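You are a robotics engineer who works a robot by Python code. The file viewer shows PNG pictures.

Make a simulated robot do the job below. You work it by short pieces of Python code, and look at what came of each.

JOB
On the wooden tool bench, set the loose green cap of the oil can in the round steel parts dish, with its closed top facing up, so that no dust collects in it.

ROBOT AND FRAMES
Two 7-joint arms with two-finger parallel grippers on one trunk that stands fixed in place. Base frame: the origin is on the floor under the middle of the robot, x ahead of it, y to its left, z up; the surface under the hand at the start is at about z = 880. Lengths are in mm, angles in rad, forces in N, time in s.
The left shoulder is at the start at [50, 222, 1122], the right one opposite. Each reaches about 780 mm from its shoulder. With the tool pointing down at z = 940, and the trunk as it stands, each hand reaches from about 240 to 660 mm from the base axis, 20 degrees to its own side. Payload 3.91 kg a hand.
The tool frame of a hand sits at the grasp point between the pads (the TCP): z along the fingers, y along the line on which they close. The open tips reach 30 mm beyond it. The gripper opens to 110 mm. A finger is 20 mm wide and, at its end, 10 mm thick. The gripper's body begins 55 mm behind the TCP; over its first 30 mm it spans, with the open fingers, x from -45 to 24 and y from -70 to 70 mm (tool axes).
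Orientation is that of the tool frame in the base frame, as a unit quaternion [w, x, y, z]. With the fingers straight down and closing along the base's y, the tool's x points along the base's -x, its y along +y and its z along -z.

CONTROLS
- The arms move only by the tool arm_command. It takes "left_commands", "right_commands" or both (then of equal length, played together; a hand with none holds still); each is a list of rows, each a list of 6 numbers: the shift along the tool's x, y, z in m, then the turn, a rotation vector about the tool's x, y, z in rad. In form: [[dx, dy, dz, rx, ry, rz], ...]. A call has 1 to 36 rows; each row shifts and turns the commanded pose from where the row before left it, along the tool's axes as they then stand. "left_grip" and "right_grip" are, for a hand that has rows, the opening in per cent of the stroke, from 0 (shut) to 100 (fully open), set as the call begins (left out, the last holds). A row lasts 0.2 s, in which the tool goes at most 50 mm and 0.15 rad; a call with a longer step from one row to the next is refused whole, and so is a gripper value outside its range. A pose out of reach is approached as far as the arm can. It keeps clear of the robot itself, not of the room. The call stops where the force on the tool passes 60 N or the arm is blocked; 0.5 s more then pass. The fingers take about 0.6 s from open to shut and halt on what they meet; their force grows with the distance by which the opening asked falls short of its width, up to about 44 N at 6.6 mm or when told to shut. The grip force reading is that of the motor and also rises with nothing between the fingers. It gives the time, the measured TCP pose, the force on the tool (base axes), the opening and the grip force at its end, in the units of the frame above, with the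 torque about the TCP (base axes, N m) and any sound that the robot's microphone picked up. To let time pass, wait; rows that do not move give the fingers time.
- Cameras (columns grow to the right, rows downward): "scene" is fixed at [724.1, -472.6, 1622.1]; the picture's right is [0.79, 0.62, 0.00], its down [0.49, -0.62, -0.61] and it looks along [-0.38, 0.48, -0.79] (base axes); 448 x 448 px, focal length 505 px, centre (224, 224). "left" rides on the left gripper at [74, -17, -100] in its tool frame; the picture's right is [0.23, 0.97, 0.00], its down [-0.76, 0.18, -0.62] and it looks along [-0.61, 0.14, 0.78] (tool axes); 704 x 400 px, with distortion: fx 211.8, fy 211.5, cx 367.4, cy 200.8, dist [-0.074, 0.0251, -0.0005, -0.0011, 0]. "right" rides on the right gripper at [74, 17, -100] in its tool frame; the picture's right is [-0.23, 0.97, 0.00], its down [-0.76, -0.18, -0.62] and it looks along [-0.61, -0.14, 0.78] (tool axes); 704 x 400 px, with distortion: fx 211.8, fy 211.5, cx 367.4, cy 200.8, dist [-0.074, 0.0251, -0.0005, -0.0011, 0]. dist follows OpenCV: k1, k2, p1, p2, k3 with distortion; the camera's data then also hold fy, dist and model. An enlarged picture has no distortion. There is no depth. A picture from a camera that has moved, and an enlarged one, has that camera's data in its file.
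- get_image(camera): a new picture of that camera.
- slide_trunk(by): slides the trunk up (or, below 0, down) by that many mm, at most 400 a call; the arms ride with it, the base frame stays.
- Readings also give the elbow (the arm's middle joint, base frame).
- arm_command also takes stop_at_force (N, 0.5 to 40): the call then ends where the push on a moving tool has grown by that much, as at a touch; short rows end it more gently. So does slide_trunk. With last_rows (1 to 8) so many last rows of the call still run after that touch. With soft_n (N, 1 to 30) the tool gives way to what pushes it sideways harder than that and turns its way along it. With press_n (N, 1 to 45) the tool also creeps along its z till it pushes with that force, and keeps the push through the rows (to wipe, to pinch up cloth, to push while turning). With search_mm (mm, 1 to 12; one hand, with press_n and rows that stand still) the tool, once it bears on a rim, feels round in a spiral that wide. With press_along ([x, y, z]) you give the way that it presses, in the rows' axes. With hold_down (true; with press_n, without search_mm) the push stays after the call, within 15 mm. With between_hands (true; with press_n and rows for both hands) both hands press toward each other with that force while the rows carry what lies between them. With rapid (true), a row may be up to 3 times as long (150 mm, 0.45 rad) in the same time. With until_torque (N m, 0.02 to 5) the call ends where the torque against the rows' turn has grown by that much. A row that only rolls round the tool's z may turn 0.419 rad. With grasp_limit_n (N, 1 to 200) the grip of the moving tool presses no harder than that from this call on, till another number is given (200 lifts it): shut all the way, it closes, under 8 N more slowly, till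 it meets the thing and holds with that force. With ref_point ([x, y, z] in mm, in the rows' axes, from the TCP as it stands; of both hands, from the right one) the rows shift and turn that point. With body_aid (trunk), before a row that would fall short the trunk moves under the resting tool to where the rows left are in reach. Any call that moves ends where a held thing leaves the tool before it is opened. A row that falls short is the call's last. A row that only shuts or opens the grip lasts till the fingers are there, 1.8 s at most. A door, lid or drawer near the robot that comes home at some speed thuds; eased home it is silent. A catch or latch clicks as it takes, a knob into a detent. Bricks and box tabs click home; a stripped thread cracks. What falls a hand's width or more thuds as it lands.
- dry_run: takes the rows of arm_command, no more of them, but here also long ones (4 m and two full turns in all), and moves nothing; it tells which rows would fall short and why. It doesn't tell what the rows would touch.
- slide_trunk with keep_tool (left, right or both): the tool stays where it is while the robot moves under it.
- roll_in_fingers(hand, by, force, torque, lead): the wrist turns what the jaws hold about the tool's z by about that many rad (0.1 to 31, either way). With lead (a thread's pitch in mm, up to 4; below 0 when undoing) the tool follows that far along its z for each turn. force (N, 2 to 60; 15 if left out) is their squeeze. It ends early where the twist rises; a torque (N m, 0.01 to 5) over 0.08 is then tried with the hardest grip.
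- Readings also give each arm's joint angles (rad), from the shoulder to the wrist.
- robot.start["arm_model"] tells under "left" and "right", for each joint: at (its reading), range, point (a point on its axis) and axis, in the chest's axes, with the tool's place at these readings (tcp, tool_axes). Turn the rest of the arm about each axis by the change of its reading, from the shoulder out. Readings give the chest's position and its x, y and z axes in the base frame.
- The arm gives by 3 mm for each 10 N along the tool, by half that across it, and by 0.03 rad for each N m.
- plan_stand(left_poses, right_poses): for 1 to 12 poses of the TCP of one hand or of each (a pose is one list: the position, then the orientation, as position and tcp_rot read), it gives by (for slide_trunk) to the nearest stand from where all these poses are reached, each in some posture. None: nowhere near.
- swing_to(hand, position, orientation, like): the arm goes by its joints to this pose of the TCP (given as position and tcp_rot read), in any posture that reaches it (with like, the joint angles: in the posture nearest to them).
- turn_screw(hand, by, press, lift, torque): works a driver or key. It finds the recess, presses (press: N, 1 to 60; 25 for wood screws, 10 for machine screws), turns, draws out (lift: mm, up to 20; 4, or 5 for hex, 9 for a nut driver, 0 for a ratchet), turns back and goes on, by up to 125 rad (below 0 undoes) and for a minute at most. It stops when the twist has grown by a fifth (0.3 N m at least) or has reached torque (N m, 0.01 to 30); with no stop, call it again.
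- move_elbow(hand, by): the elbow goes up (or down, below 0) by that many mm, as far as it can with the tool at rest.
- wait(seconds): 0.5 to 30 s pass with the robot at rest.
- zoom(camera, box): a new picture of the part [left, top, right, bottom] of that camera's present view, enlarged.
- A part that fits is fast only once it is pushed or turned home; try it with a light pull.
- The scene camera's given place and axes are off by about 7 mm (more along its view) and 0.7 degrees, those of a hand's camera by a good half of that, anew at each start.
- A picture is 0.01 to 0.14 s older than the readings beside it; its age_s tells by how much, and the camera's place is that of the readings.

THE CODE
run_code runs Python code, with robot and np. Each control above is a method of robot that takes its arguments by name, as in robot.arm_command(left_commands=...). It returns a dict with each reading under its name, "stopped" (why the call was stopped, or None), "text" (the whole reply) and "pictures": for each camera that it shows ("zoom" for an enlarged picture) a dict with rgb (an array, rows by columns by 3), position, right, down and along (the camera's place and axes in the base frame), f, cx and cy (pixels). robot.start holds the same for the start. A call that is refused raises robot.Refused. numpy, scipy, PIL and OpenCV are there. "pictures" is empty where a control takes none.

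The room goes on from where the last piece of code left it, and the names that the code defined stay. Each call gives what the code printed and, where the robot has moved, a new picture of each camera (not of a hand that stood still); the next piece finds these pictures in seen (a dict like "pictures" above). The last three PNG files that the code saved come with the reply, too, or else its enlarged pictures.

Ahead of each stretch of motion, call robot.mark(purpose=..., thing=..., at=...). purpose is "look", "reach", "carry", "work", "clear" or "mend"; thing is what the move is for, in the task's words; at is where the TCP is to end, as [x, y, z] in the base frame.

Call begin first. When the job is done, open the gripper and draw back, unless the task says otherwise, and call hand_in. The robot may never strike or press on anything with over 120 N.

Request:
begin()

```text
The code runs in /workdir/runs/start0.
time: 0.0
left_position: [436.8, 152.6, 1153.2]
left_tcp_rot: [-0.001, 0.001, 1.0, 0.0]
left_contact_force: [0.3, -0.3, 0.7]
left_torque: [0.0, 0.05, -0.02]
left_grip_width: 109.9
left_gripper_force: 0.0
left_joint angles: [1.92, 0.576, -1.321, 1.525, -1.269, 2.011, -2.086]
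left_elbow: [293.0, 368.6, 1214.3]
right_position: [347.6, -204.8, 1177.0]
right_tcp_rot: [0.0, 0.001, 1.0, 0.0]
right_contact_force: [0.3, -0.3, 0.6]
right_torque: [-0.01, 0.04, 0.01]
right_grip_width: 110.0
right_gripper_force: 0.1
right_joint angles: [2.119, 0.848, -1.389, 1.841, -1.016, 2.011, -1.984]
right_elbow: [228.6, -430.1, 1233.4]
trunk travel left (down, up): [-364.0, 119.0]
chest position: [0.3, -0.3, 1121.8]
chest axes: [[1.0, 0.0, 0.0], [0.0, 1.0, 0.0], [0.0, 0.0, 1.0]]
at 0 s; pictures: scene, right, left
```

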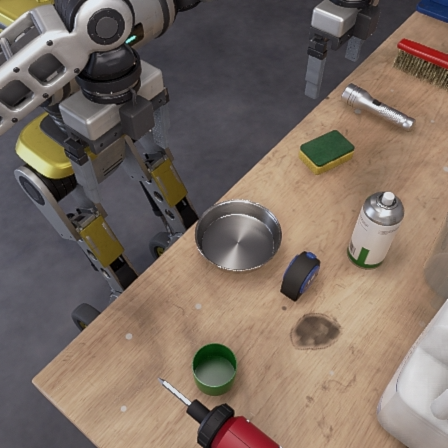

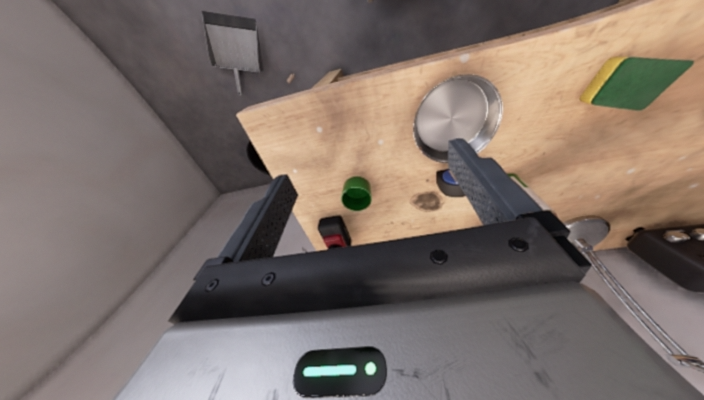

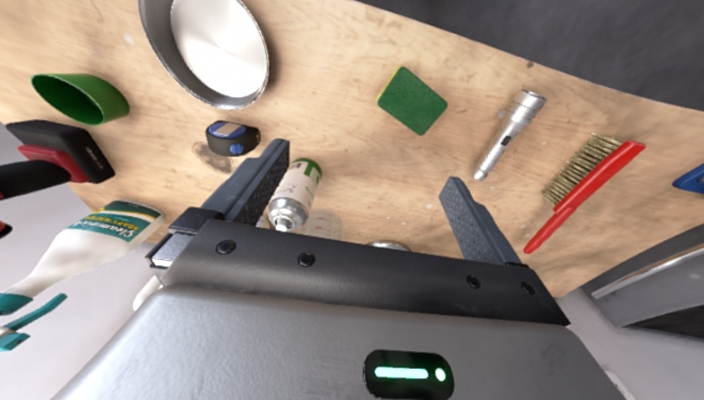

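```python
import json
from PIL import Image
st=robot.start
print(st.keys())
print(json.dumps(st['arm_model'],default=lambda o:np.array(o).tolist()))
for k,p in st['pictures'].items():
    print(k,{a:(b if a!='rgb' else b.shape) for a,b in p.items()})
Z={}
Z['s_cap']=robot.zoom(camera='scene',box=[170,325,260,415])['pictures']['zoom']
Z['s_dish']=robot.zoom(camera='scene',box=[183,180,293,290])['pictures']['zoom']
Z['r_cap']=robot.zoom(camera='right',box=[300,160,400,260])['pictures']['zoom']
for k,p in Z.items():
    print(k,{a:(b if a!='rgb' else b.shape) for a,b in p.items()})
```

```text
dict_keys(['stopped', 'text', 'time', 'left_position', 'left_tcp_rot', 'left_contact_force', 'left_torque', 'left_grip_width', 'left_gripper_force', 'left_joint angles', 'left_elbow', 'right_position', 'right_tcp_rot', 'right_contact_force', 'right_torque', 'right_grip_width', 'right_gripper_force', 'right_joint angles', 'right_elbow', 'trunk travel left (down, up)', 'chest position', 'chest axes', 'pictures', 'arm_model'])
{"left": {"at": [1.92021, 0.57578, -1.32104, 1.52524, -1.26973, 2.00992, -2.08619], "range": [[-1.15192, 2.96706], [-0.40143, 2.56563], [-2.56563, 2.56563], [0.03491, 2.51327], [-2.86234, 2.86234], [-2.00713, 2.00713], [-3.00197, 3.00197]], "point": [[50.0, 157.8, 0.0], [50.0, 222.2, 0.0], [120.4, 270.9, 25.6], [292.7, 368.0, 93.7], [349.3, 307.1, 138.3], [436.7, 153.0, 221.7], [436.7, 152.9, 166.7]], "axis": [[0.0, -1.0, 0.0], [-0.3424, 0.0, 0.9395], [-0.788, -0.5445, -0.2872], [0.4582, -0.2073, -0.8643], [-0.4466, 0.7871, -0.4256], [0.8698, 0.4934, -0.0003], [0.0001, 0.0005, 1.0]], "slides": [false, false, false, false, false, false, false], "tcp": [436.7, 152.9, 31.7], "tool_axes": [[-1.0, -0.0005, 0.0001], [-0.0005, 1.0, -0.0005], [-0.0001, -0.0005, -1.0]]}, "right":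 {"at": [2.11796, 0.84788, -1.38928, 1.84097, -1.01648, 2.00992, -1.98444], "range": [[-1.15192, 2.96706], [-0.40143, 2.56563], [-2.56563, 2.56563], [0.03491, 2.51327], [-2.86234, 2.86234], [-2.00713, 2.00713], [-3.00197, 3.00197]], "point": [[50.0, -157.8, 0.0], [50.0, -222.2, 0.0], [100.4, -289.2, 30.7], [228.9, -432.4, 113.2], [276.3, -367.1, 162.0], [347.9, -205.1, 245.6], [347.9, -205.0, 190.6]], "axis": [[0.0, -1.0, 0.0], [0.5203, 0.0, -0.854], [0.565, -0.7499, 0.3442], [-0.6274, -0.1195, 0.7695], [0.3657, 0.8272, 0.4266], [-0.9148, 0.404, 0.0009], [-0.0002, 0.0018, -1.0]], "slides": [false, false, false, false, false, false, false], "tcp": [347.9, -204.8, 55.6], "tool_axes": [[-1.0, 0.0023, 0.0002], [0.0023, 1.0, 0.0018], [-0.0002, 0.0018, -1.0]]}}
scene {'position': array([ 724.1, -472.6, 1622.1]), 'right': array([0.786 , 0.6182, 0.    ]), 'down': array([ 0.4905, -0.6237, -0.6086]), 'along': array([-0.3762,  0.4783, -0.7935]), 'f': 504.7, 'cx': 224.0, 'cy': 224.0, 'age_s': 0.033, 'rgb': (448, 448, 3)}
right {'position': array([ 272.9, -187.8, 1278.4]), 'right': array([0.2295, 0.9733, 0.0031]), 'down': array([ 0.7615, -0.1815,  0.6222]), 'along': array([ 0.6062, -0.1405, -0.7829]), 'f': 211.8, 'cx': 367.4, 'cy': 200.8, 'fy': 211.5, 'dist': array([-0.074 ,  0.0251, -0.0005, -0.0011,  0.    ]), 'model': 'radial', 'age_s': 0.039, 'rgb': (400, 704, 3)}
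left {'position': array([ 363.5,  135.6, 1252.1]), 'right': array([-0.2271,  0.9738, -0.0014]), 'down': array([0.7615, 0.1784, 0.6232]), 'along': array([ 0.6072,  0.1405, -0.7821]), 'f': 211.8, 'cx': 367.4, 'cy': 200.8, 'fy': 211.5, 'dist': array([-0.074 ,  0.0251, -0.0005, -0.0011,  0.    ]), 'model': 'radial', 'age_s': 0.028, 'rgb': (400, 704, 3)}
s_cap {'position': array([ 724.1, -472.6, 1622.1]), 'right': array([0.786 , 0.6182, 0.    ]), 'down': array([ 0.4905, -0.6237, -0.6086]), 'along': array([-0.3762,  0.4783, -0.7935]), 'f': 2512.1, 'cx': 268.8, 'cy': -502.8, 'age_s': 0.033, 'rgb': (448, 448, 3)}
s_dish {'position': array([ 724.1, -472.6, 1622.1]), 'right': array([0.786 , 0.6182, 0.    ]), 'down': array([ 0.4905, -0.6237, -0.6086]), 'along': array([-0.3762,  0.4783, -0.7935]), 'f': 2055.3, 'cx': 167.0, 'cy': 179.2, 'age_s': 0.033, 'rgb': (448, 448, 3)}
r_cap {'position': array([ 272.9, -187.8, 1278.4]), 'right': array([0.2295, 0.9733, 0.0031]), 'down': array([ 0.7615, -0.1815,  0.6222]), 'along': array([ 0.6062, -0.1405, -0.7829]), 'f': 829.5, 'cx': 421.0, 'cy': 161.3, 'age_s': 0.039, 'rgb': (397, 704, 3)}
at 0 s; pictures: 002_zoom.png, 003_zoom.png, 004_zoom.png
```

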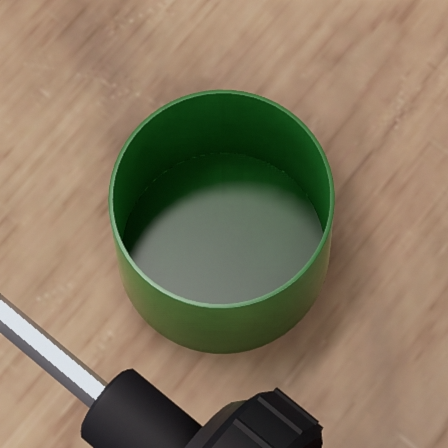

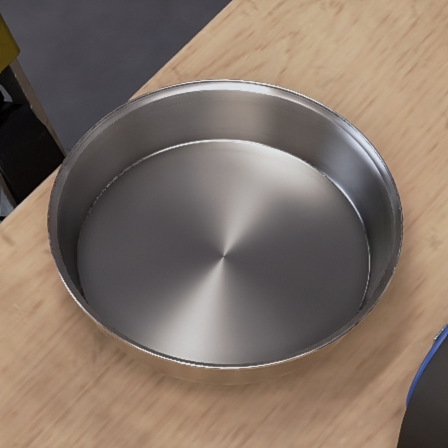

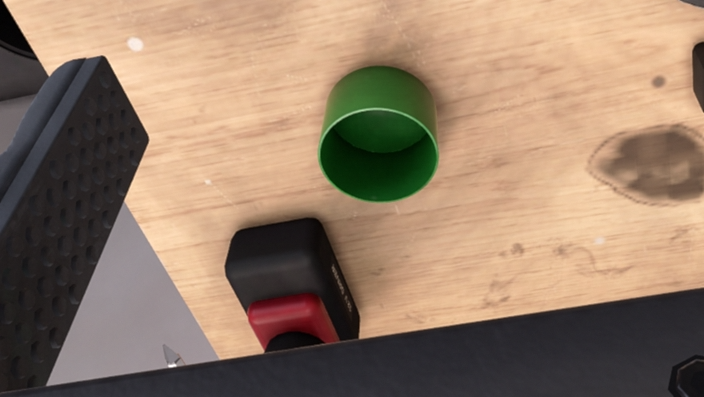

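```python
Z['r_dish']=robot.zoom(camera='right',box=[400,60,520,180])['pictures']['zoom']
Z['l_cap']=robot.zoom(camera='left',box=[0,40,170,250])['pictures']['zoom']
Z['l_dish']=robot.zoom(camera='left',box=[120,0,300,170])['pictures']['zoom']
for k,p in Z.items():
    print(k,{a:(b if a!='rgb' else b.shape) for a,b in p.items()})
```

```text
s_cap {'position': array([ 724.1, -472.6, 1622.1]), 'right': array([0.786 , 0.6182, 0.    ]), 'down': array([ 0.4905, -0.6237, -0.6086]), 'along': array([-0.3762,  0.4783, -0.7935]), 'f': 2512.1, 'cx': 268.8, 'cy': -502.8, 'age_s': 0.033, 'rgb': (448, 448, 3)}
s_dish {'position': array([ 724.1, -472.6, 1622.1]), 'right': array([0.786 , 0.6182, 0.    ]), 'down': array([ 0.4905, -0.6237, -0.6086]), 'along': array([-0.3762,  0.4783, -0.7935]), 'f': 2055.3, 'cx': 167.0, 'cy': 179.2, 'age_s': 0.033, 'rgb': (448, 448, 3)}
r_cap {'position': array([ 272.9, -187.8, 1278.4]), 'right': array([0.2295, 0.9733, 0.0031]), 'down': array([ 0.7615, -0.1815,  0.6222]), 'along': array([ 0.6062, -0.1405, -0.7829]), 'f': 829.5, 'cx': 421.0, 'cy': 161.3, 'age_s': 0.039, 'rgb': (397, 704, 3)}
r_dish {'position': array([ 272.9, -187.8, 1278.4]), 'right': array([0.2295, 0.9733, 0.0031]), 'down': array([ 0.7615, -0.1815,  0.6222]), 'along': array([ 0.6062, -0.1405, -0.7829]), 'f': 658.0, 'cx': 50.9, 'cy': 461.4, 'age_s': 0.039, 'rgb': (397, 704, 3)}
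l_cap {'position': array([ 363.5,  135.6, 1252.1]), 'right': array([-0.2271,  0.9738, -0.0014]), 'down': array([0.7615, 0.1784, 0.6232]), 'along': array([ 0.6072,  0.1405, -0.7821]), 'f': 379.6, 'cx': 863.3, 'cy': 303.7, 'age_s': 0.028, 'rgb': (397, 704, 3)}
l_dish {'position': array([ 363.5,  135.6, 1252.1]), 'right': array([-0.2271,  0.9738, -0.0014]), 'down': array([0.7615, 0.1784, 0.6232]), 'along': array([ 0.6072,  0.1405, -0.7821]), 'f': 465.0, 'cx': 712.2, 'cy': 464.9, 'age_s': 0.028, 'rgb': (397, 704, 3)}
at 0 s; pictures: 005_zoom.png, 006_zoom.png, 007_zoom.png
```

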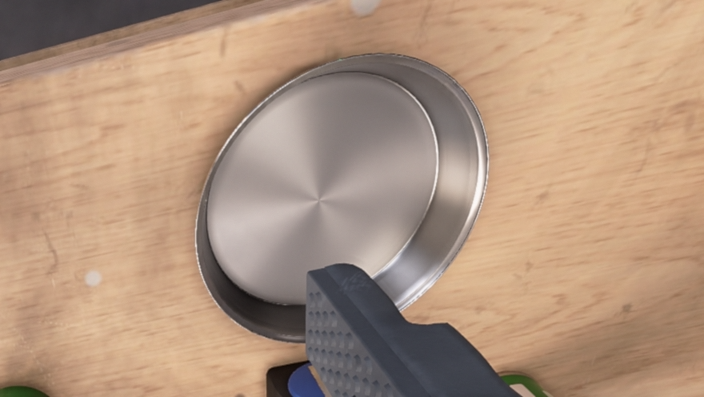

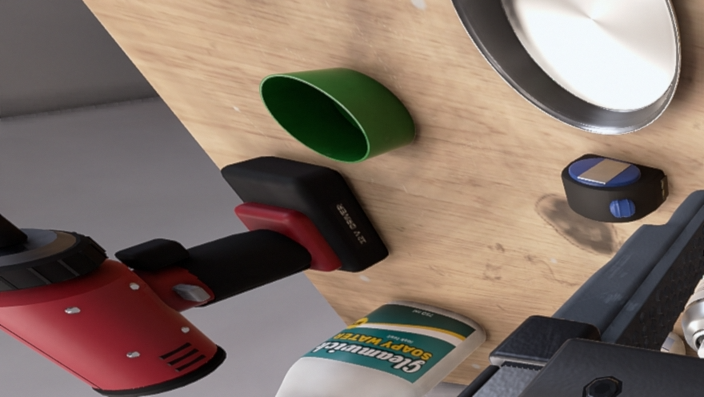

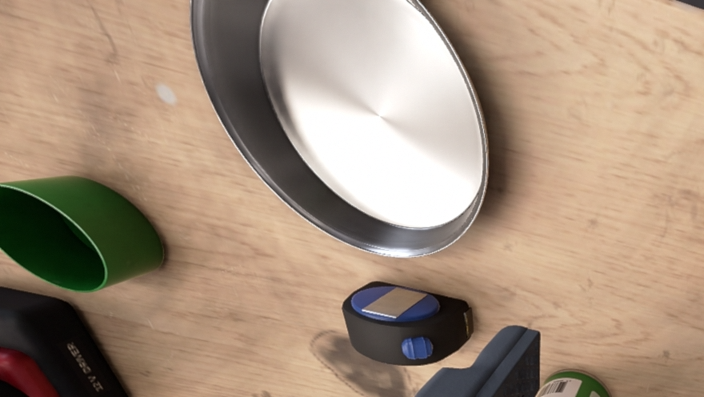

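```python
import cv2
from scipy.optimize import least_squares
from scipy.spatial.transform import Rotation as Rot
P=dict(st['pictures'])
def cR(c): return np.array([c['right'],c['down'],c['along']],float)
def ray(c,u,v):
    if c.get('dist') is not None:
        K=np.array([[c['f'],0,c['cx']],[0,c.get('fy',c['f']),c['cy']],[0,0,1]])
        x,y=cv2.undistortPointsIter(np.array([[[u,v]]],float),K,np.array(c['dist']),None,None,(3,100,1e-9))[0,0]
    else: x,y=(u-c['cx'])/c['f'],(v-c['cy'])/c['f']
    d=cR(c).T@np.array([x,y,1]); return np.array(c['position'],float),d/np.linalg.norm(d)
def proj(c,X):
    X=np.atleast_2d(X).astype(float); Y=(X-c['position'])@cR(c).T
    if c.get('dist') is not None:
        K=np.array([[c['f'],0,c['cx']],[0,c.get('fy',c['f']),c['cy']],[0,0,1]])
        return cv2.projectPoints(Y,np.zeros(3),np.zeros(3),K,np.array(c['dist']))[0][:,0]
    return np.c_[c['f']*Y[:,0]/Y[:,2]+c['cx'],c['f']*Y[:,1]/Y[:,2]+c['cy']]
def onz(c,u,v,z):
    o,d=ray(c,u,v); return o+d*(z-o[2])/d[2]
def tri(*obs):
    A=np.zeros((3,3));b=np.zeros(3);L=[]
    for c,u,v in obs:
        o,d=ray(c,u,v);M=np.eye(3)-np.outer(d,d);A+=M;b+=M@o;L.append((o,M))
    X=np.linalg.solve(A,b);return X.round(1),[round(float(np.linalg.norm(M@(X-o))),1) for o,M in L]
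np.set_printoptions(precision=3,suppress=True)
print('dish centre',tri((Z['s_dish'],224,256),(Z['r_dish'],320,200),(Z['l_dish'],380,117)))
print('dish centre r+l',tri((Z['r_dish'],320,200),(Z['l_dish'],380,117)))
print('spot',tri((P['scene'],198,307),(Z['r_dish'],93,278),(Z['l_dish'],165,93)))
print('spot2',tri((P['scene'],129,337),(Z['r_cap'],135,44)))
print('spot3',tri((P['scene'],124,408),(Z['r_cap'],208,182),(Z['l_cap'],236,108)))
def fitcirc(obs,x0):
    def f(x):
        r=[]
        for c,pts in obs:
            for u,v in pts:
                p=onz(c,u,v,x[2]); r.append(np.hypot(*(p[:2]-x[:2]))-x[3])
        return r
    s=least_squares(f,x0);return s.x,s.fun
print('cap rim',fitcirc([(Z['s_cap'],[(109,200),(221,90),(335,200),(222,309)]),(Z['r_cap'],[(318,155),(378,108),(439,160),(382,202)]),(Z['l_cap'],[(260,87),(278,73),(369,148),(350,163)])],[500,-290,920,32]))
print('dish rim',fitcirc([(Z['s_dish'],[(48,222),(226,79),(403,222),(226,368)]),(Z['r_dish'],[(195,238),(380,53),(489,163),(290,343)]),(Z['l_dish'],[(490,160),(400,258),(190,20)])],[360,-100,920,70]))
print('dish floor',fitcirc([(Z['s_dish'],[(77,255),(226,139),(371,255)]),(Z['r_dish'],[(207,222),(350,71),(438,160),(290,305)]),(Z['l_dish'],[(260,45),(425,228)])],[360,-100,920,70]))
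for n,(u,v) in dict(corner=(33,381),edge1=(150,265),edge2=(300,121),tape=(300,285),can=(365,255),sponge=(328,158),jug=(385,420)).items(): print(n,onz(P['scene'],u,v,880))
for k,b in [('s_drill',[140,338,290,448]),('s_right',[260,160,448,448])]:
    Z[k]=robot.zoom(camera='scene',box=b)['pictures']['zoom']
Z['l_drill']=robot.zoom(camera='left',box=[0,100,200,400])['pictures']['zoom']
```

```text
dish centre (array([422.6, -59.8, 896.4]), [7.1, 5.5, 2.4])
dish centre r+l (array([421.8, -63.7, 891.5]), [0.6, 0.6])
spot (array([ 442.7, -194.3,  884.3]), [6.8, 5.1, 2.9])
spot2 (array([ 426.5, -330.2,  977.9]), [15.6, 15.6])
spot3 (array([ 519.4, -365.5,  927.6]), [40.4, 9.7, 36.0])
cap rim (array([ 536.33 , -267.454,  929.69 ,   32.496]), array([-7.545,  2.101,  7.19 , -0.445,  4.376,  0.078, -4.668, -0.813,
        0.678,  3.196, -1.165, -2.985]))
dish rim (array([423.135, -59.97 , 927.149,  74.581]), array([-6.133,  4.235,  5.864, -2.253,  6.341,  1.631, -6.154, -0.726,
        0.354, -3.694,  0.534]))
dish floor (array([423.328, -60.157, 896.959,  63.758]), array([-6.079,  5.551,  6.032,  4.928,  1.417, -6.175, -1.324,  0.413,
       -4.763]))
corner [ 330.652 -434.598  880.   ]
edge1 [ 326.526 -175.923  880.   ]
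edge2 [327.221 302.077 880.   ]
tape [554.159 -48.075 880.   ]
can [611.131  74.631 880.   ]
sponge [434.731 241.784 880.   ]
jug [ 770.953 -160.373  880.   ]
at 0 s; pictures: 008_zoom.png, 009_zoom.png, 010_zoom.png
```

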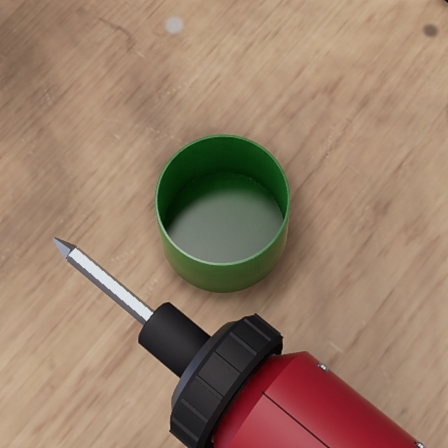

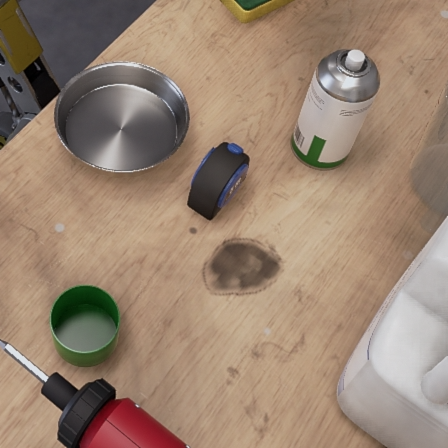

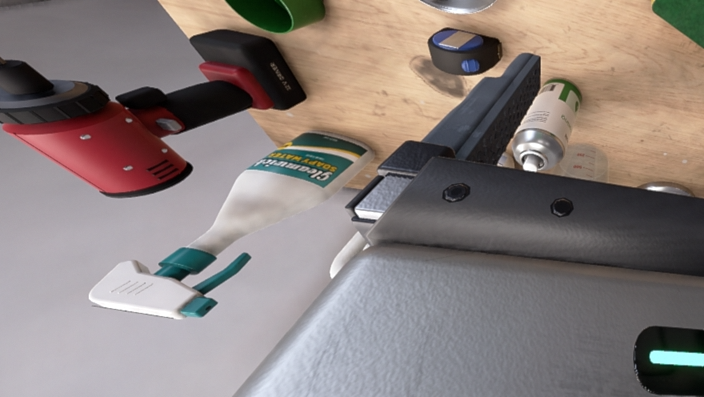

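```python
Z['s_tab']=robot.zoom(camera='scene',box=[90,240,290,440])['pictures']['zoom']
Z['s_tab2']=robot.zoom(camera='scene',box=[230,250,420,440])['pictures']['zoom']
Z['s_tab3']=robot.zoom(camera='scene',box=[260,40,448,228])['pictures']['zoom']
Z['r_tab']=robot.zoom(camera='right',box=[230,80,470,240])['pictures']['zoom']
Z['r_tab2']=robot.zoom(camera='right',box=[480,10,704,200])['pictures']['zoom']
Z['l_tab']=robot.zoom(camera='left',box=[260,0,560,200])['pictures']['zoom']
def ortho(c,z,x0=300,x1=780,y0=-460,y1=360,s=1.0):
    xs=np.arange(x0,x1,s);ys=np.arange(y0,y1,s)
    X,Y=np.meshgrid(xs,ys,indexing='ij')
    uv=proj(c,np.c_[X.ravel(),Y.ravel(),np.full(X.size,z)]).astype(np.float32).reshape(*X.shape,2)
    return cv2.remap(c['rgb'],uv[...,0],uv[...,1],cv2.INTER_CUBIC)
def mos(ks,z):
    o=None
    for c in ks:
        a=ortho(c,z)
        if o is None:o=a
        else:
            m=cv2.erode((a.sum(2)>0).astype(np.uint8),np.ones((7,7)))>0;o[m]=a[m]
    return o
OS=mos([P['scene'],Z['s_right'],Z['s_tab'],Z['s_tab2'],Z['s_tab3']],882)
OR=mos([P['right'],Z['r_tab'],Z['r_tab2'],Z['r_dish']],882)
OL=mos([P['left'],Z['l_tab'],Z['l_cap'],Z['l_dish']],882)
for n,o in [('os',OS),('or',OR),('ol',OL)]: Image.fromarray(o).save(n+'.png')
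print('bit tip',tri((Z['s_drill'],55,238),(Z['r_cap'],165,345)))
```

```text
bit tip (array([ 527.8, -355.1, 1047.3]), [5.6, 5.6])
at 0 s; pictures: os.png, or.png, ol.png
```

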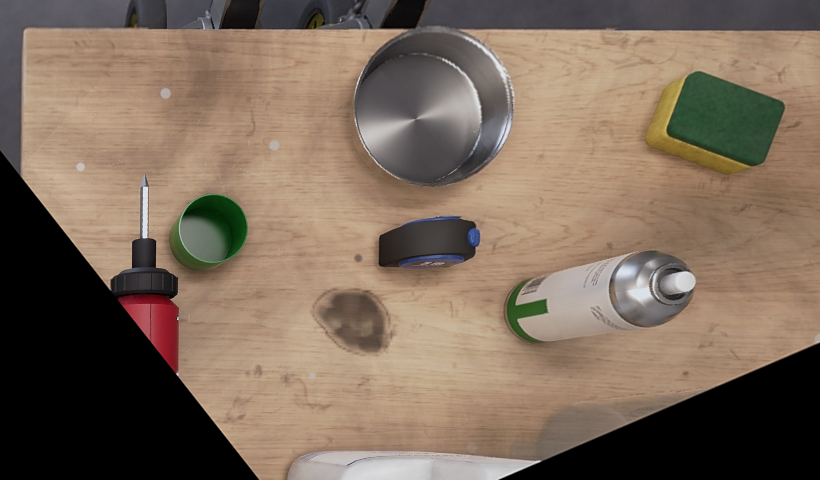

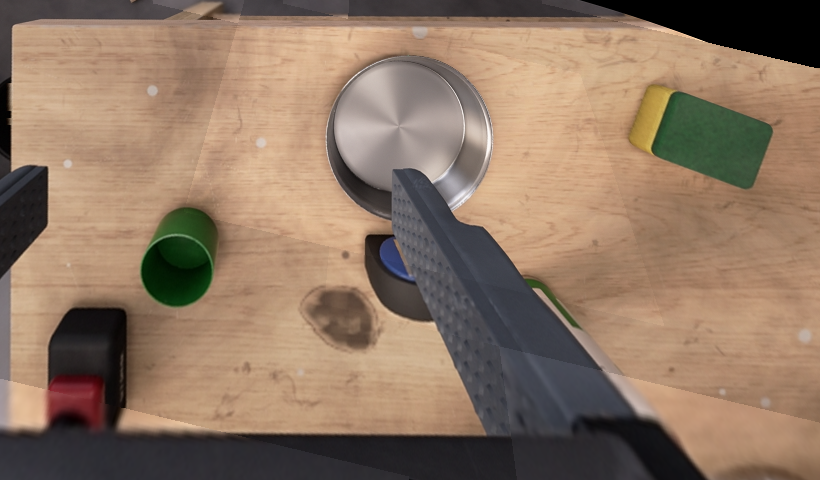

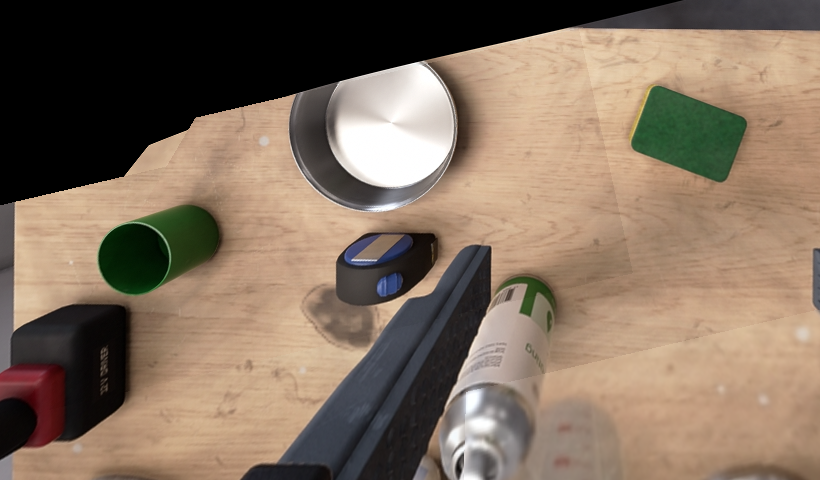

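```python
def o2r(cn,col,row):
    X=np.array([300+row,-460+col,882.]);d=X-P[cn]['position'];return d/np.linalg.norm(d)
S_,R_,L_='scene','right','left'
flat=[{S_:(165.5,93.5),R_:(152.5,90.5)},{S_:(274,145.5),R_:(261,143),L_:(264,141)},{S_:(80.5,167),R_:(67.5,163.5)},{S_:(358,258),R_:(346,255)},{S_:(312,376.5),R_:(300.5,372)},{R_:(805,336),L_:(802,334)},{R_:(766,402),L_:(764,399)},{R_:(723,392),L_:(720.5,389)}]
obs=[{k:o2r(k,*v) for k,v in f.items()} for f in flat]
free=[{S_:ray(Z['s_dish'],224,256)[1],R_:ray(Z['r_dish'],320,200)[1],L_:ray(Z['l_dish'],380,117)[1]},
      {S_:ray(Z['s_drill'],55,238)[1],R_:ray(Z['r_cap'],165,345)[1]},
      {S_:o2r(S_,726,118),R_:o2r(R_,712,139),L_:o2r(L_,690,134)},
      {S_:o2r(S_,214.5,227),R_:o2r(R_,177,270),L_:o2r(L_,134,259)}]
cn=[S_,R_,L_]
def res(x):
    r=[];cams={k:x[6*i:6*i+6] for i,k in enumerate(cn)};zt=x[18]
    for k in cn:
        s=1 if k==S_ else .55
        r+=list(cams[k][:3]/(5*s))+list(cams[k][3:]/(0.009*s))
    r.append((zt-880)/4)
    i=19
    for j,o in enumerate(obs+free):
        if j<len(obs): X=np.r_[x[i:i+2],zt];i+=2
        else: X=x[i:i+3];i+=3
        for k,d in o.items():
            d2=Rot.from_rotvec(cams[k][3:]).apply(d);v=X-P[k]['position']-cams[k][:3]
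            r+=list((v-d2*(v@d2))/0.6)
    return r
x0=np.r_[np.zeros(18),880,np.tile([500,0],len(obs)),np.tile([500,0,900],len(free))]
s=least_squares(res,x0,x_scale='jac');x=s.x
print(x[:18].reshape(3,6),x[18],x[-12:].reshape(4,3),np.abs(s.fun).max())
corr={k:x[6*i:6*i+6] for i,k in enumerate(cn)}
def cc(c,k):
    c=dict(c);Rr=Rot.from_rotvec(corr[k][3:]);c['position']=c['position']+corr[k][:3]
    for a in('right','down','along'):c[a]=Rr.apply(np.array(c[a]))
    return c
C={k:cc(c,{'s':S_,'r':R_,'l':L_}[k[0]]) for k,c in Z.items()}
print('cap rim',fitcirc([(C['s_cap'],[(109,200),(221,90),(335,200),(222,309)]),(C['r_cap'],[(318,155),(378,108),(439,160),(382,202)]),(C['l_cap'],[(260,87),(278,73),(369,148),(350,163)])],[500,-290,920,32]))
print('cap base',fitcirc([(C['s_cap'],[(222,353),(170,339),(280,336)]),(C['r_cap'],[(380,66),(350,73),(415,77)]),(C['l_cap'],[(415,130),(385,87)])],[530,-270,880,32]))
print('dish rim',fitcirc([(C['s_dish'],[(48,222),(226,79),(403,222),(226,368)]),(C['r_dish'],[(195,238),(380,53),(489,163),(290,343)]),(C['l_dish'],[(490,160),(400,258),(190,20)])],[360,-100,920,70]))
print('dish floor',fitcirc([(C['s_dish'],[(77,255),(226,139),(371,255)]),(C['r_dish'],[(207,222),(350,71),(438,160),(290,305)]),(C['l_dish'],[(260,45),(425,228)])],[360,-100,920,70]))
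print('can top',tri((C['s_right'],355,55),(C['l_drill'],530,168)))
zb=x[-7]
for n,uv in dict(chuckfront=(152,320),chuckside=(165,302),collarfront=(245,316),collarback=(282,335),body=(310,351),body2=(447,447)).items(): print(n,onz(C['s_drill'],*uv,zb))
def overlay(c,circs,name):
    im=c['rgb'].copy()
    for (cx,cy,cz,r) in circs:
        t=np.linspace(0,2*np.pi,60);uv=proj(c,np.c_[cx+r*np.cos(t),cy+r*np.sin(t),np.full(60,cz)])
        for u,v in uv: cv2.circle(im,(int(round(u)),int(round(v))),1,(255,0,255),-1)
    Image.fromarray(im).save(name)
```

```text
[[-2.914 -4.388  2.552 -0.01  -0.003  0.001]
 [ 1.352  2.233 -1.387 -0.001 -0.    -0.001]
 [-0.47  -0.906  0.66   0.003 -0.004  0.004]] 879.9048118138625 [[ 423.185  -63.093  891.756]
 [ 528.225 -359.813 1044.102]
 [ 429.693  223.934  907.246]
 [ 537.79  -270.529  926.091]] 1.079428052695635
cap rim (array([ 538.478, -271.677,  925.205,   32.569]), array([-0.428, -0.359,  0.41 ,  0.457, -0.47 , -0.336,  0.64 , -0.309,
        0.045,  1.13 , -0.713, -0.066]))
cap base (array([ 538.665, -271.852,  881.86 ,   30.871]), array([-0.017,  0.018,  0.086, -0.114, -0.076,  0.113, -0.181,  0.171]))
dish rim (array([423.264, -63.17 , 921.168,  75.229]), array([-0.366,  0.025, -0.315, -0.121,  0.052, -0.19 , -0.301,  0.254,
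        0.78 , -0.268,  0.45 ]))
dish floor (array([423.045, -63.222, 892.435,  63.512]), array([ 0.052,  0.298,  0.409, -0.017,  0.147, -0.46 ,  0.55 , -0.308,
       -0.67 ]))
can top (array([ 609.6,   63.9, 1039.5]), [0.7, 0.7])
chuckfront [ 578.79  -360.364 1044.102]
chuckside [ 578.293 -352.132 1044.102]
collarfront [ 605.619 -337.378 1044.102]
collarback [ 620.984 -334.3   1044.102]
body [ 632.814 -332.475 1044.102]
body2 [ 691.99  -328.909 1044.102]
at 0 s; pictures: none, as the robot has not moved
```

```python
from scipy.spatial.transform import Slerp
def q2R(q): return Rot.from_quat([q[1],q[2],q[3],q[0]])
def R2q(R): q=R.as_quat(); return [float(q[3]),float(q[0]),float(q[1]),float(q[2])]
def pose(r,h): return np.array(r[h+'_position'],float),q2R(r[h+'_tcp_rot'])
DOWN=Rot.from_matrix(np.diag([-1.,1,-1]))
E=lambda ax,d:Rot.from_euler(ax,d,degrees=True)
def bez(ps,t):
    ps=[np.array(p,float) for p in ps]
    while len(ps)>1: ps=[a*(1-t)+b*t for a,b in zip(ps,ps[1:])]
    return ps[0]
def ease(t): t=np.clip(t,0,1); return 0.5-0.5*np.cos(np.pi*t)
def path(ps,R0,R1,n,rw=(0,1),pw=(0,1)):
    sl=Slerp([0,1],Rot.concatenate([R0,R1]))
    return [(bez(ps,ease((i/n-pw[0])/(pw[1]-pw[0]))),sl(float(ease((i/n-rw[0])/(rw[1]-rw[0]))))) for i in range(n+1)]
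def rows(pp):
    out=[]
    for (p0,R0),(p1,R1) in zip(pp,pp[1:]):
        out.append([float(v) for v in np.r_[R0.inv().apply(p1-p0)/1000,(R0.inv()*R1).as_rotvec()]])
    return out
def mx(rw): a=np.array(rw);return len(a),np.linalg.norm(a[:,:3],axis=1).max().round(4),np.linalg.norm(a[:,3:],axis=1).max().round(3)
AM=st['arm_model']
def fk(h,q,chest=np.array([0,0,1121.8])):
    m=AM[h];Rr=np.eye(3);t=np.zeros(3);pts=[];axs=[]
    for i in range(7):
        a=np.array(m['axis'][i]);a=a/np.linalg.norm(a);p=np.array(m['point'][i])
        pts.append(Rr@p+t+chest);axs.append(Rr@a)
        Ri=Rot.from_rotvec(a*(q[i]-m['at'][i])).as_matrix()
        t=t+Rr@(p-Ri@p);Rr=Rr@Ri
    return Rr@np.array(m['tcp'])+t+chest,Rot.from_matrix(Rr@np.array(m['tool_axes']).T),np.array(pts),np.array(axs)
def track(h,q,pp,pr=3):
    q=np.array(q,float);lo,hi=np.array(AM[h]['range']).T
    for k,(p,Rg) in enumerate(pp):
        for it in range(30):
            pc,Rc,pts,axs=fk(h,q)
            e=np.r_[(p-pc)/300,(Rg*Rc.inv()).as_rotvec()]
            J=np.r_[np.cross(axs,pc-pts).T/300,axs.T]
            q=np.clip(q+0.6*J.T@np.linalg.solve(J@J.T+1e-4*np.eye(6),e),lo,hi)
        if k%pr==0 or k==len(pp)-1: print(k,p.round(),q.round(2),'elb',pts[3].round(),'err',np.linalg.norm(e).round(3))
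    return q
cap=np.array([538.5,-271.7,902.5])
Rg=E('z',-15)*E('y',-30)*DOWN
pg=np.array([cap[0],cap[1],919.]);zg=Rg.apply([0,0,1]);print(zg)
pre=pg-85*zg
pR,RR=pose(st,'right');pL,RL=pose(st,'left')
A=path([pR,pre-70*zg,pre],RR,Rg,10)
B=path([pre,pg],Rg,Rg,5)
H=np.array([450,-70,1075.])
Rh=E('x',90)*E('y',-30)*DOWN
ph=H+np.array([0,-16.5,0])
Cc=path([pg,pg-110*zg,ph+[0,-70,0],ph],Rg,Rh,22,rw=(0.15,1))
Lh=Rot.from_matrix(np.array([[0,0,1],[-1,0,0],[0,-1,0]],float).T)
lh=H+np.array([0,22.5,0]);lpre=lh+[0,75,0]
D=path([pL,lpre+[0,70,10],lpre],RL,Lh,22)
Lp=E('x',90)*Lh;lp=np.array([423.2,-63.2,937.])
F=path([lh,lp+[0,0,130],lp+[0,0,45]],Lh,Lp,18)
print(mx(rows(A)),mx(rows(Cc)),mx(rows(D)),mx(rows(F)))
track('right',st['right_joint angles'],A+B[1:]+Cc[1:])
track('left',st['left_joint angles'],D+[(lh,Lh)]+F[1:]+[(lp,Lp)])
print(robot.dry_run(right_commands=rows(A[::2]+[B[-1]]+Cc[1:]))['text'])
print(robot.dry_run(left_commands=rows(D[::2]+[(lh,Lh)]+F[2::2]+[(lp,Lp)]))['text'])
```

```text
[ 0.483 -0.129 -0.866]
(10, np.float64(0.0407), np.float64(0.09)) (22, np.float64(0.0205), np.float64(0.133)) (22, np.float64(0.0106), np.float64(0.149)) (18, np.float64(0.01), np.float64(0.136))
0 [ 348. -205. 1177.] [ 2.12  0.85 -1.4   1.84 -1.02  2.01 -1.99] elb [ 228. -433. 1236.] err 0.001
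3 [ 392. -223. 1129.] [ 2.02  0.91 -1.45  1.89 -1.24  1.88 -2.05] elb [ 227. -445. 1211.] err 0.0
6 [ 464. -250. 1042.] [ 1.85  0.98 -1.58  1.93 -1.66  1.59 -2.03] elb [ 225. -459. 1172.] err 0.0
9 [ 496. -260.  996.] [ 1.75  1.   -1.65  1.96 -1.94  1.43 -1.89] elb [ 225. -462. 1152.] err 0.0
12 [ 512. -265.  967.] [ 1.69  0.98 -1.69  1.91 -2.01  1.35 -1.89] elb [ 231. -458. 1141.] err 0.0
15 [ 538. -272.  919.] [ 1.6   0.93 -1.73  1.78 -2.08  1.23 -1.91] elb [ 244. -449. 1124.] err 0.0
18 [ 531. -269.  932.] [ 1.62  0.94 -1.72  1.82 -2.07  1.26 -1.9 ] elb [ 241. -451. 1128.] err 0.0
21 [ 513. -257.  965.] [ 1.67  1.   -1.67  1.91 -1.98  1.28 -1.88] elb [ 227. -462. 1138.] err 0.0
24 [ 489. -228. 1007.] [ 1.69  1.1  -1.56  2.02 -1.81  1.17 -1.86] elb [ 201. -479. 1141.] err 0.0
27 [ 468. -184. 1044.] [ 1.65  1.19 -1.47  2.11 -1.63  0.91 -1.81] elb [ 178. -492. 1134.] err 0.0
30 [ 455. -138. 1066.] [ 1.53  1.23 -1.44  2.17 -1.53  0.53 -1.78] elb [ 168. -496. 1120.] err 0.0
33 [ 451. -104. 1074.] [ 1.38  1.2  -1.43  2.18 -1.43  0.18 -1.86] elb [ 176. -492. 1101.] err 0.0
36 [ 450.  -88. 1075.] [ 1.09  1.13 -1.19  2.17 -1.2   0.09 -2.14] elb [ 182. -483. 1062.] err 0.0
37 [ 450.  -86. 1075.] [ 1.06  1.12 -1.16  2.17 -1.19  0.09 -2.16] elb [ 182. -482. 1057.] err 0.0
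0 [ 437.  153. 1153.] [ 1.92  0.58 -1.33  1.52 -1.27  2.01 -2.09] elb [ 293.  368. 1216.] err 0.0
3 [ 438.  148. 1147.] [ 1.9   0.57 -1.32  1.49 -1.22  1.99 -2.04] elb [ 295.  368. 1210.] err 0.0
6 [ 441.  133. 1131.] [ 1.82  0.58 -1.3   1.43 -1.1   1.92 -1.91] elb [ 300.  369. 1191.] err 0.0
9 [ 445.  111. 1112.] [ 1.69  0.62 -1.26  1.39 -0.94  1.76 -1.72] elb [ 301.  379. 1158.] err 0.0
12 [ 448.   85. 1094.] [ 1.52  0.68 -1.22  1.44 -0.77  1.5  -1.54] elb [ 292.  396. 1116.] err 0.0
15 [ 449.   59. 1083.] [ 1.34  0.76 -1.17  1.56 -0.63  1.18 -1.41] elb [ 275.  413. 1077.] err 0.0
18 [ 450.   39. 1077.] [ 1.19  0.79 -1.14  1.69 -0.53  0.88 -1.34] elb [ 259.  421. 1048.] err 0.0
21 [ 450.   28. 1075.] [ 1.12  0.8  -1.12  1.76 -0.49  0.73 -1.31] elb [ 252.  423. 1033.] err 0.0
24 [ 450.  -48. 1075.] [ 1.2   0.61 -1.23  1.73 -0.58  0.56 -1.24] elb [ 289.  378. 1036.] err 0.0
27 [ 444.  -51. 1072.] [ 1.4   0.64 -1.39  1.76 -0.67  0.54 -1.05] elb [ 298.  383. 1081.] err 0.0
30 [ 435.  -56. 1061.] [ 1.73  0.58 -1.66  1.77 -0.83  0.61 -0.72] elb [ 307.  368. 1162.] err 0.0
33 [ 428.  -61. 1039.] [ 1.98  0.39 -1.85  1.69 -0.92  0.82 -0.48] elb [ 312.  316. 1228.] err 0.0
36 [ 424.  -63. 1010.] [ 2.07  0.15 -1.96  1.55 -0.95  1.05 -0.38] elb [ 314.  249. 1257.] err 0.0
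39 [423. -63. 987.] [ 2.08 -0.01 -2.03  1.43 -0.95  1.2  -0.35] elb [ 314.  200. 1259.] err 0.0
42 [423. -63. 937.] [ 2.01 -0.07 -2.1   1.42 -1.01  1.14 -0.32] elb [ 322.  184. 1237.] err 0.0
every row is in reach
every row is in reach
at 0 s; pictures: scene
```

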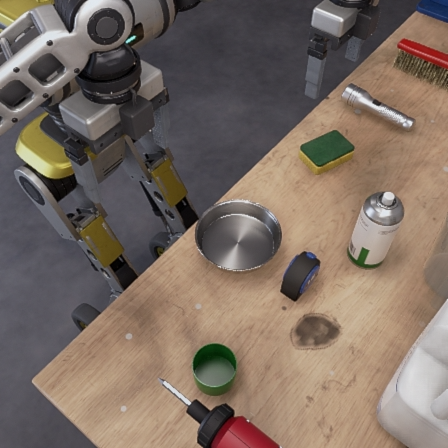

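```python
qg=track('right',st['right_joint angles'],A+B[1:],99)
L0=E('z',90)*DOWN
for rx,yz,ry,Hc in [(90,15,0,[460,-70,1085]),(75,10,0,[455,-80,1085]),(80,12,-15,[455,-80,1085]),(90,10,25,[455,-80,1085]),(80,10,20,[455,-80,1085]),(90,8,45,[455,-80,1085])]:
    print('---',rx,yz,ry)
    W=E('z',yz)*E('x',rx-90)*E('y',ry);H=np.array(Hc,float)
    Rh=W*E('x',90)*E('y',-30)*DOWN; ax=W.apply([0,1,0]);ph=H-16.5*ax
    Lh=W*E('x',-90)*L0;lh=H+22.5*ax;lpre=lh+75*ax
    Cc=path([pg,pg-110*zg,ph+[0,-70,0],ph],Rg,Rh,22,rw=(0.15,1))
    D=path([pL,lpre+70*ax,lpre],RL,Lh,22)
    zl=Lh.apply([0,0,1]);v=np.cross(zl,[0,0,-1]);Lp=Rot.from_rotvec(v/np.linalg.norm(v)*np.arccos(-zl[2]))*Lh
    F=path([lh,lp+[0,0,130],lp+[0,0,45]],Lh,Lp,18)
    print((Rh*Rg.inv()).magnitude(),(Lh*RL.inv()).magnitude(),(Lp*Lh.inv()).magnitude(),Lp.apply([1,0,0]))
    track('right',qg,Cc,99);q=track('left',st['left_joint angles'],D+[(lh,Lh)],99);track('left',q,F+[(lp,Lp)],6)
```

```text
0 [ 348. -205. 1177.] [ 2.12  0.85 -1.4   1.84 -1.02  2.01 -1.99] elb [ 228. -433. 1236.] err 0.001
15 [ 538. -272.  919.] [ 1.6   0.93 -1.73  1.78 -2.08  1.23 -1.91] elb [ 244. -449. 1124.] err 0.0
--- 90 15 0
1.6378338249998234 2.251879594171393 1.5707963267948961 [ 0.259 -0.966  0.   ]
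0 [ 538. -272.  919.] [ 1.6   0.93 -1.73  1.78 -2.08  1.23 -1.91] elb [ 244. -449. 1124.] err 0.0
22 [ 464.  -86. 1085.] [ 1.04  1.   -1.03  1.91 -0.54  0.52 -2.8 ] elb [ 206. -464. 1042.] err 0.0
0 [ 437.  153. 1153.] [ 1.92  0.58 -1.33  1.52 -1.27  2.01 -2.09] elb [ 293.  368. 1216.] err 0.0
23 [ 454.  -48. 1085.] [ 1.33  0.69 -1.41  1.93 -0.78  0.12 -0.95] elb [ 285.  397. 1068.] err 0.0
0 [ 454.  -48. 1085.] [ 1.33  0.69 -1.41  1.93 -0.78  0.12 -0.95] elb [ 285.  397. 1068.] err 0.0
6 [ 441.  -55. 1072.] [ 2.01  0.58 -2.02  1.95 -0.68  0.11 -0.63] elb [ 287.  370. 1225.] err 0.0
12 [ 425.  -62. 1020.] [ 2.36  0.07 -2.28  1.67 -0.56  0.68 -0.34] elb [ 269.  227. 1324.] err 0.0
18 [423. -63. 982.] [ 2.3  -0.2  -2.34  1.41 -0.54  1.04 -0.31] elb [ 275.  148. 1302.] err 0.0
19 [423. -63. 937.] [ 2.22 -0.24 -2.39  1.42 -0.57  0.94 -0.29] elb [ 287.  138. 1283.] err 0.0
--- 75 10 0
1.3695932581820918 2.3374017347771963 1.8325957145940466 [ 0.174 -0.985 -0.   ]
0 [ 538. -272.  919.] [ 1.6   0.93 -1.73  1.78 -2.08  1.23 -1.91] elb [ 244. -449. 1124.] err 0.0
22 [ 458.  -96. 1089.] [ 1.32  1.1  -1.24  2.02 -0.93  0.48 -2.41] elb [ 198. -479. 1091.] err 0.0
0 [ 437.  153. 1153.] [ 1.92  0.58 -1.33  1.52 -1.27  2.01 -2.09] elb [ 293.  368. 1216.] err 0.0
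23 [ 451.  -59. 1079.] [ 0.93  0.54 -1.07  1.81 -0.38  0.32 -1.61] elb [268. 361. 972.] err 0.0
0 [ 451.  -59. 1079.] [ 0.93  0.54 -1.07  1.81 -0.38  0.32 -1.61] elb [268. 361. 972.] err 0.0
6 [ 439.  -61. 1069.] [ 1.67  0.65 -1.74  1.91 -0.39  0.16 -1.17] elb [ 297.  388. 1143.] err 0.0
12 [ 425.  -63. 1020.] [ 2.41  0.04 -2.37  1.69 -0.3   0.6  -0.65] elb [ 261.  221. 1333.] err 0.0
18 [423. -63. 982.] [ 2.38 -0.3  -2.47  1.41 -0.32  0.99 -0.53] elb [ 255.  124. 1314.] err 0.0
19 [423. -63. 937.] [ 2.3  -0.33 -2.51  1.42 -0.34  0.89 -0.52] elb [ 268.  114. 1294.] err 0.0
--- 80 12 -15
1.5478749458224792 2.171568636256014 1.7453292519943295 [-0.052 -0.999 -0.   ]
0 [ 538. -272.  919.] [ 1.6   0.93 -1.73  1.78 -2.08  1.23 -1.91] elb [ 244. -449. 1124.] err 0.0
22 [ 458.  -96. 1088.] [ 0.99  1.04 -0.96  1.96 -0.64  0.51 -3.  ] elb [ 194. -471. 1041.] err 0.001
0 [ 437.  153. 1153.] [ 1.92  0.58 -1.33  1.52 -1.27  2.01 -2.09] elb [ 293.  368. 1216.] err 0.0
23 [ 450.  -58. 1081.] [ 1.01  0.59 -1.13  1.86 -0.6   0.24 -1.6 ] elb [273. 372. 992.] err 0.0
0 [ 450.  -58. 1081.] [ 1.01  0.59 -1.13  1.86 -0.6   0.24 -1.6 ] elb [273. 372. 992.] err 0.0
6 [ 438.  -60. 1070.] [ 1.79  0.64 -1.84  1.94 -0.56  0.12 -1.18] elb [ 296.  383. 1170.] err 0.0
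12 [ 425.  -63. 1020.] [ 2.38  0.07 -2.32  1.69 -0.44  0.63 -0.76] elb [ 266.  227. 1327.] err 0.0
18 [423. -63. 982.] [ 2.33 -0.24 -2.4   1.41 -0.44  1.01 -0.68] elb [ 266.  137. 1309.] err 0.0
19 [423. -63. 937.] [ 2.26 -0.28 -2.45  1.42 -0.47  0.91 -0.67] elb [ 278.  127. 1289.] err 0.0
--- 90 10 25
1.5707963267948963 2.4765251475036294 1.5707963267948966 [ 0.574 -0.819 -0.   ]
0 [ 538. -272.  919.] [ 1.6   0.93 -1.73  1.78 -2.08  1.23 -1.91] elb [ 244. -449. 1124.] err 0.0
22 [ 458.  -96. 1085.] [ 1.3   1.09 -1.23  1.98 -0.8   0.53 -2.05] elb [ 201. -477. 1087.] err 0.0
0 [ 437.  153. 1153.] [ 1.92  0.58 -1.33  1.52 -1.27  2.01 -2.09] elb [ 293.  368. 1216.] err 0.0
23 [ 451.  -58. 1085.] [ 1.32  0.65 -1.39  1.86 -0.56  0.23 -0.75] elb [ 291.  388. 1064.] err 0.0
0 [ 451.  -58. 1085.] [ 1.32  0.65 -1.39  1.86 -0.56  0.23 -0.75] elb [ 291.  388. 1064.] err 0.0
6 [ 439.  -60. 1072.] [ 1.93  0.58 -1.93  1.89 -0.57  0.23 -0.38] elb [ 295.  371. 1206.] err 0.0
12 [ 425.  -63. 1020.] [ 2.34  0.08 -2.27  1.65 -0.53  0.71 -0.02] elb [ 273.  230. 1319.] err 0.0
18 [423. -63. 982.] [ 2.3  -0.21 -2.35  1.41 -0.53  1.04  0.03] elb [ 275.  147. 1303.] err 0.0
19 [423. -63. 937.] [ 2.22 -0.24 -2.4   1.42 -0.56  0.94  0.05] elb [ 286.  137. 1283.] err 0.0
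--- 80 10 20
1.3985304415339674 2.4871276145391383 1.7453292519943295 [ 0.5   -0.866  0.   ]
0 [ 538. -272.  919.] [ 1.6   0.93 -1.73  1.78 -2.08  1.23 -1.91] elb [ 244. -449. 1124.] err 0.0
22 [ 458.  -96. 1088.] [ 1.41  1.08 -1.28  2.   -1.    0.58 -1.96] elb [ 205. -476. 1102.] err 0.0
0 [ 437.  153. 1153.] [ 1.92  0.58 -1.33  1.52 -1.27  2.01 -2.09] elb [ 293.  368. 1216.] err 0.0
23 [ 451.  -58. 1081.] [ 1.07  0.6  -1.19  1.83 -0.35  0.27 -1.2 ] elb [ 278.  375. 1006.] err 0.0
0 [ 451.  -58. 1081.] [ 1.07  0.6  -1.19  1.83 -0.35  0.27 -1.2 ] elb [ 278.  375. 1006.] err 0.0
6 [ 439.  -60. 1070.] [ 1.79  0.63 -1.84  1.91 -0.34  0.17 -0.8 ] elb [ 297.  382. 1171.] err 0.0
12 [ 425.  -63. 1020.] [ 2.42  0.02 -2.39  1.68 -0.26  0.62 -0.32] elb [ 257.  214. 1336.] err 0.0
18 [423. -63. 982.] [ 2.39 -0.31 -2.49  1.41 -0.29  0.98 -0.21] elb [ 252.  120. 1316.] err 0.0
19 [423. -63. 937.] [ 2.31 -0.35 -2.53  1.42 -0.31  0.88 -0.19] elb [ 265.  110. 1295.] err 0.0
--- 90 8 45
1.6072124477530418 2.6890811240704853 1.5707963267948966 [ 0.799 -0.602  0.   ]
0 [ 538. -272.  919.] [ 1.6   0.93 -1.73  1.78 -2.08  1.23 -1.91] elb [ 244. -449. 1124.] err 0.0
22 [ 457.  -96. 1085.] [ 1.42  1.05 -1.28  1.92 -0.88  0.7  -1.61] elb [ 214. -471. 1103.] err 0.0
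0 [ 437.  153. 1153.] [ 1.92  0.58 -1.33  1.52 -1.27  2.01 -2.09] elb [ 293.  368. 1216.] err 0.0
23 [ 452.  -58. 1085.] [ 1.35  0.65 -1.41  1.83 -0.4   0.27 -0.55] elb [ 293.  387. 1070.] err 0.0
0 [ 452.  -58. 1085.] [ 1.35  0.65 -1.41  1.83 -0.4   0.27 -0.55] elb [ 293.  387. 1070.] err 0.0
6 [ 439.  -60. 1072.] [ 1.93  0.58 -1.93  1.86 -0.43  0.27 -0.18] elb [ 296.  369. 1205.] err 0.0
12 [ 425.  -63. 1020.] [ 2.37  0.05 -2.31  1.64 -0.43  0.7   0.21] elb [ 268.  222. 1325.] err 0.0
18 [423. -63. 982.] [ 2.33 -0.24 -2.4   1.41 -0.44  1.01  0.29] elb [ 266.  137. 1309.] err 0.0
19 [423. -63. 937.] [ 2.26 -0.28 -2.45  1.42 -0.47  0.91  0.31] elb [ 278.  127. 1289.] err 0.0
at 0 s; pictures: none, as the robot has not moved
```

```python
robot.mark(purpose='reach',thing='green cap',at=pg.tolist())
r=robot.arm_command(right_commands=rows(A),right_grip=85)
print(r['text'])
c=robot.get_image(camera='right')['pictures']['right']
u,v=proj(c,cap)[0];print(u,v)
z1=robot.zoom(camera='right',box=[int(u-100),int(max(v-70,0)),int(u+100),int(v+70)])['pictures']['zoom']
overlay(z1,[(538.5,-271.7,925.2,32.5),(538.5,-271.7,882,31)],'o1.png')
```

```text
time: 2.5
left_position: [436.9, 152.7, 1153.2]
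left_tcp_rot: [-0.001, 0.001, 1.0, 0.0]
left_contact_force: [-0.1, -0.2, 0.3]
left_torque: [0.01, -0.03, 0.02]
left_grip_width: 109.9
left_gripper_force: 0.0
left_joint angles: [1.922, 0.576, -1.321, 1.524, -1.269, 2.011, -2.086]
left_elbow: [293.0, 368.6, 1214.3]
right_position: [496.3, -261.1, 991.7]
right_tcp_rot: [0.254, 0.125, 0.958, -0.032]
right_contact_force: [0.2, -1.0, -0.3]
right_torque: [0.01, 0.0, -0.02]
right_grip_width: 94.0
right_gripper_force: 0.0
right_joint angles: [1.834, 0.993, -1.775, 1.967, -1.927, 1.363, -1.862]
right_elbow: [224.1, -463.3, 1162.2]
right joints allow a turn about the tool's z of: [4.887, -1.222]
trunk travel left (down, up): [-364.0, 119.0]
chest position: [0.3, -0.2, 1121.6]
chest axes: [[1.0, 0.0, 0.0], [0.0, 1.0, -0.0001], [0.0, 0.0001, 1.0]]
366.37106609281415 127.03869961318452
at 2 s; pictures: scene, right, o1.png
```

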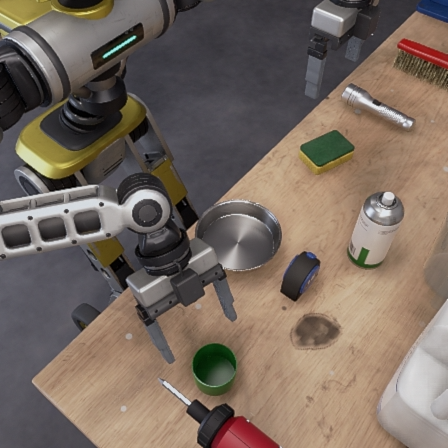

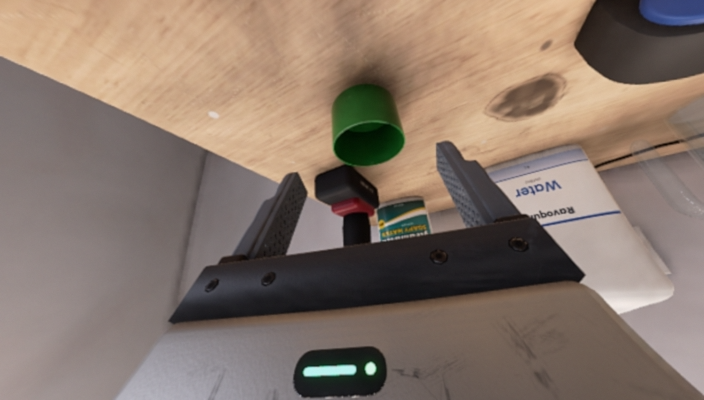

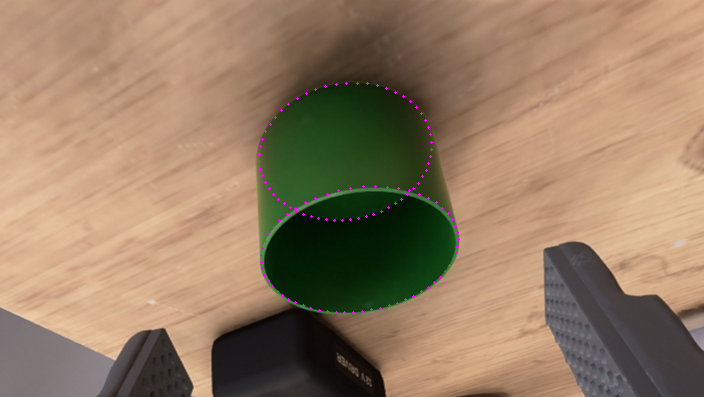

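```python
p,R=pose(r,'right')
print(proj(z1,p+R.apply([[10,47,30],[10,-47,30],[-10,47,30],[-10,-47,30]])))
B=path([p,pg],R,Rg,6)
r=robot.arm_command(right_commands=rows(B))
print(r['stopped'],r['right_position'],r['right_contact_force'])
if r['stopped'] is None and np.linalg.norm(r['right_contact_force'])<4:
    r=robot.arm_command(right_commands=[[0]*6],right_grip=0,grasp_limit_n=12)
    print(r['text'])
```

```text
[[537.548 246.409]
 [171.203 324.947]
 [540.424 318.328]
 [201.178 384.946]]
None [541.4, -272.1, 918.1] [-0.4, 0.6, 0.2]
time: 6.5
left_position: [436.8, 152.6, 1153.2]
left_tcp_rot: [-0.001, 0.001, 1.0, 0.0]
left_contact_force: [0.3, 0.0, -0.4]
left_mean force: [-0.15, 0.16, -0.15]
left_torque: [-0.01, 0.01, 0.01]
left_grip_width: 109.9
left_gripper_force: 0.1
left_joint angles: [1.922, 0.576, -1.321, 1.524, -1.269, 2.011, -2.086]
left_elbow: [293.0, 368.6, 1214.3]
right_position: [540.3, -271.6, 918.1]
right_tcp_rot: [0.26, 0.127, 0.957, -0.034]
right_contact_force: [0.1, -0.6, -0.1]
right_mean force: [0.03, -0.05, -0.09]
right_torque: [0.02, -0.03, -0.01]
right_grip_width: 64.7
right_gripper_force: 12.6
right_joint angles: [1.669, 0.916, -1.827, 1.777, -2.059, 1.18, -1.88]
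right_elbow: [248.0, -446.5, 1135.2]
right joints allow a turn about the tool's z of: [5.585, -1.222]
trunk travel left (down, up): [-364.0, 119.0]
chest position: [0.3, -0.3, 1121.6]
chest axes: [[1.0, 0.0, 0.0], [0.0, 1.0, 0.0], [0.0, 0.0, 1.0]]
at 7 s; pictures: scene, right
```

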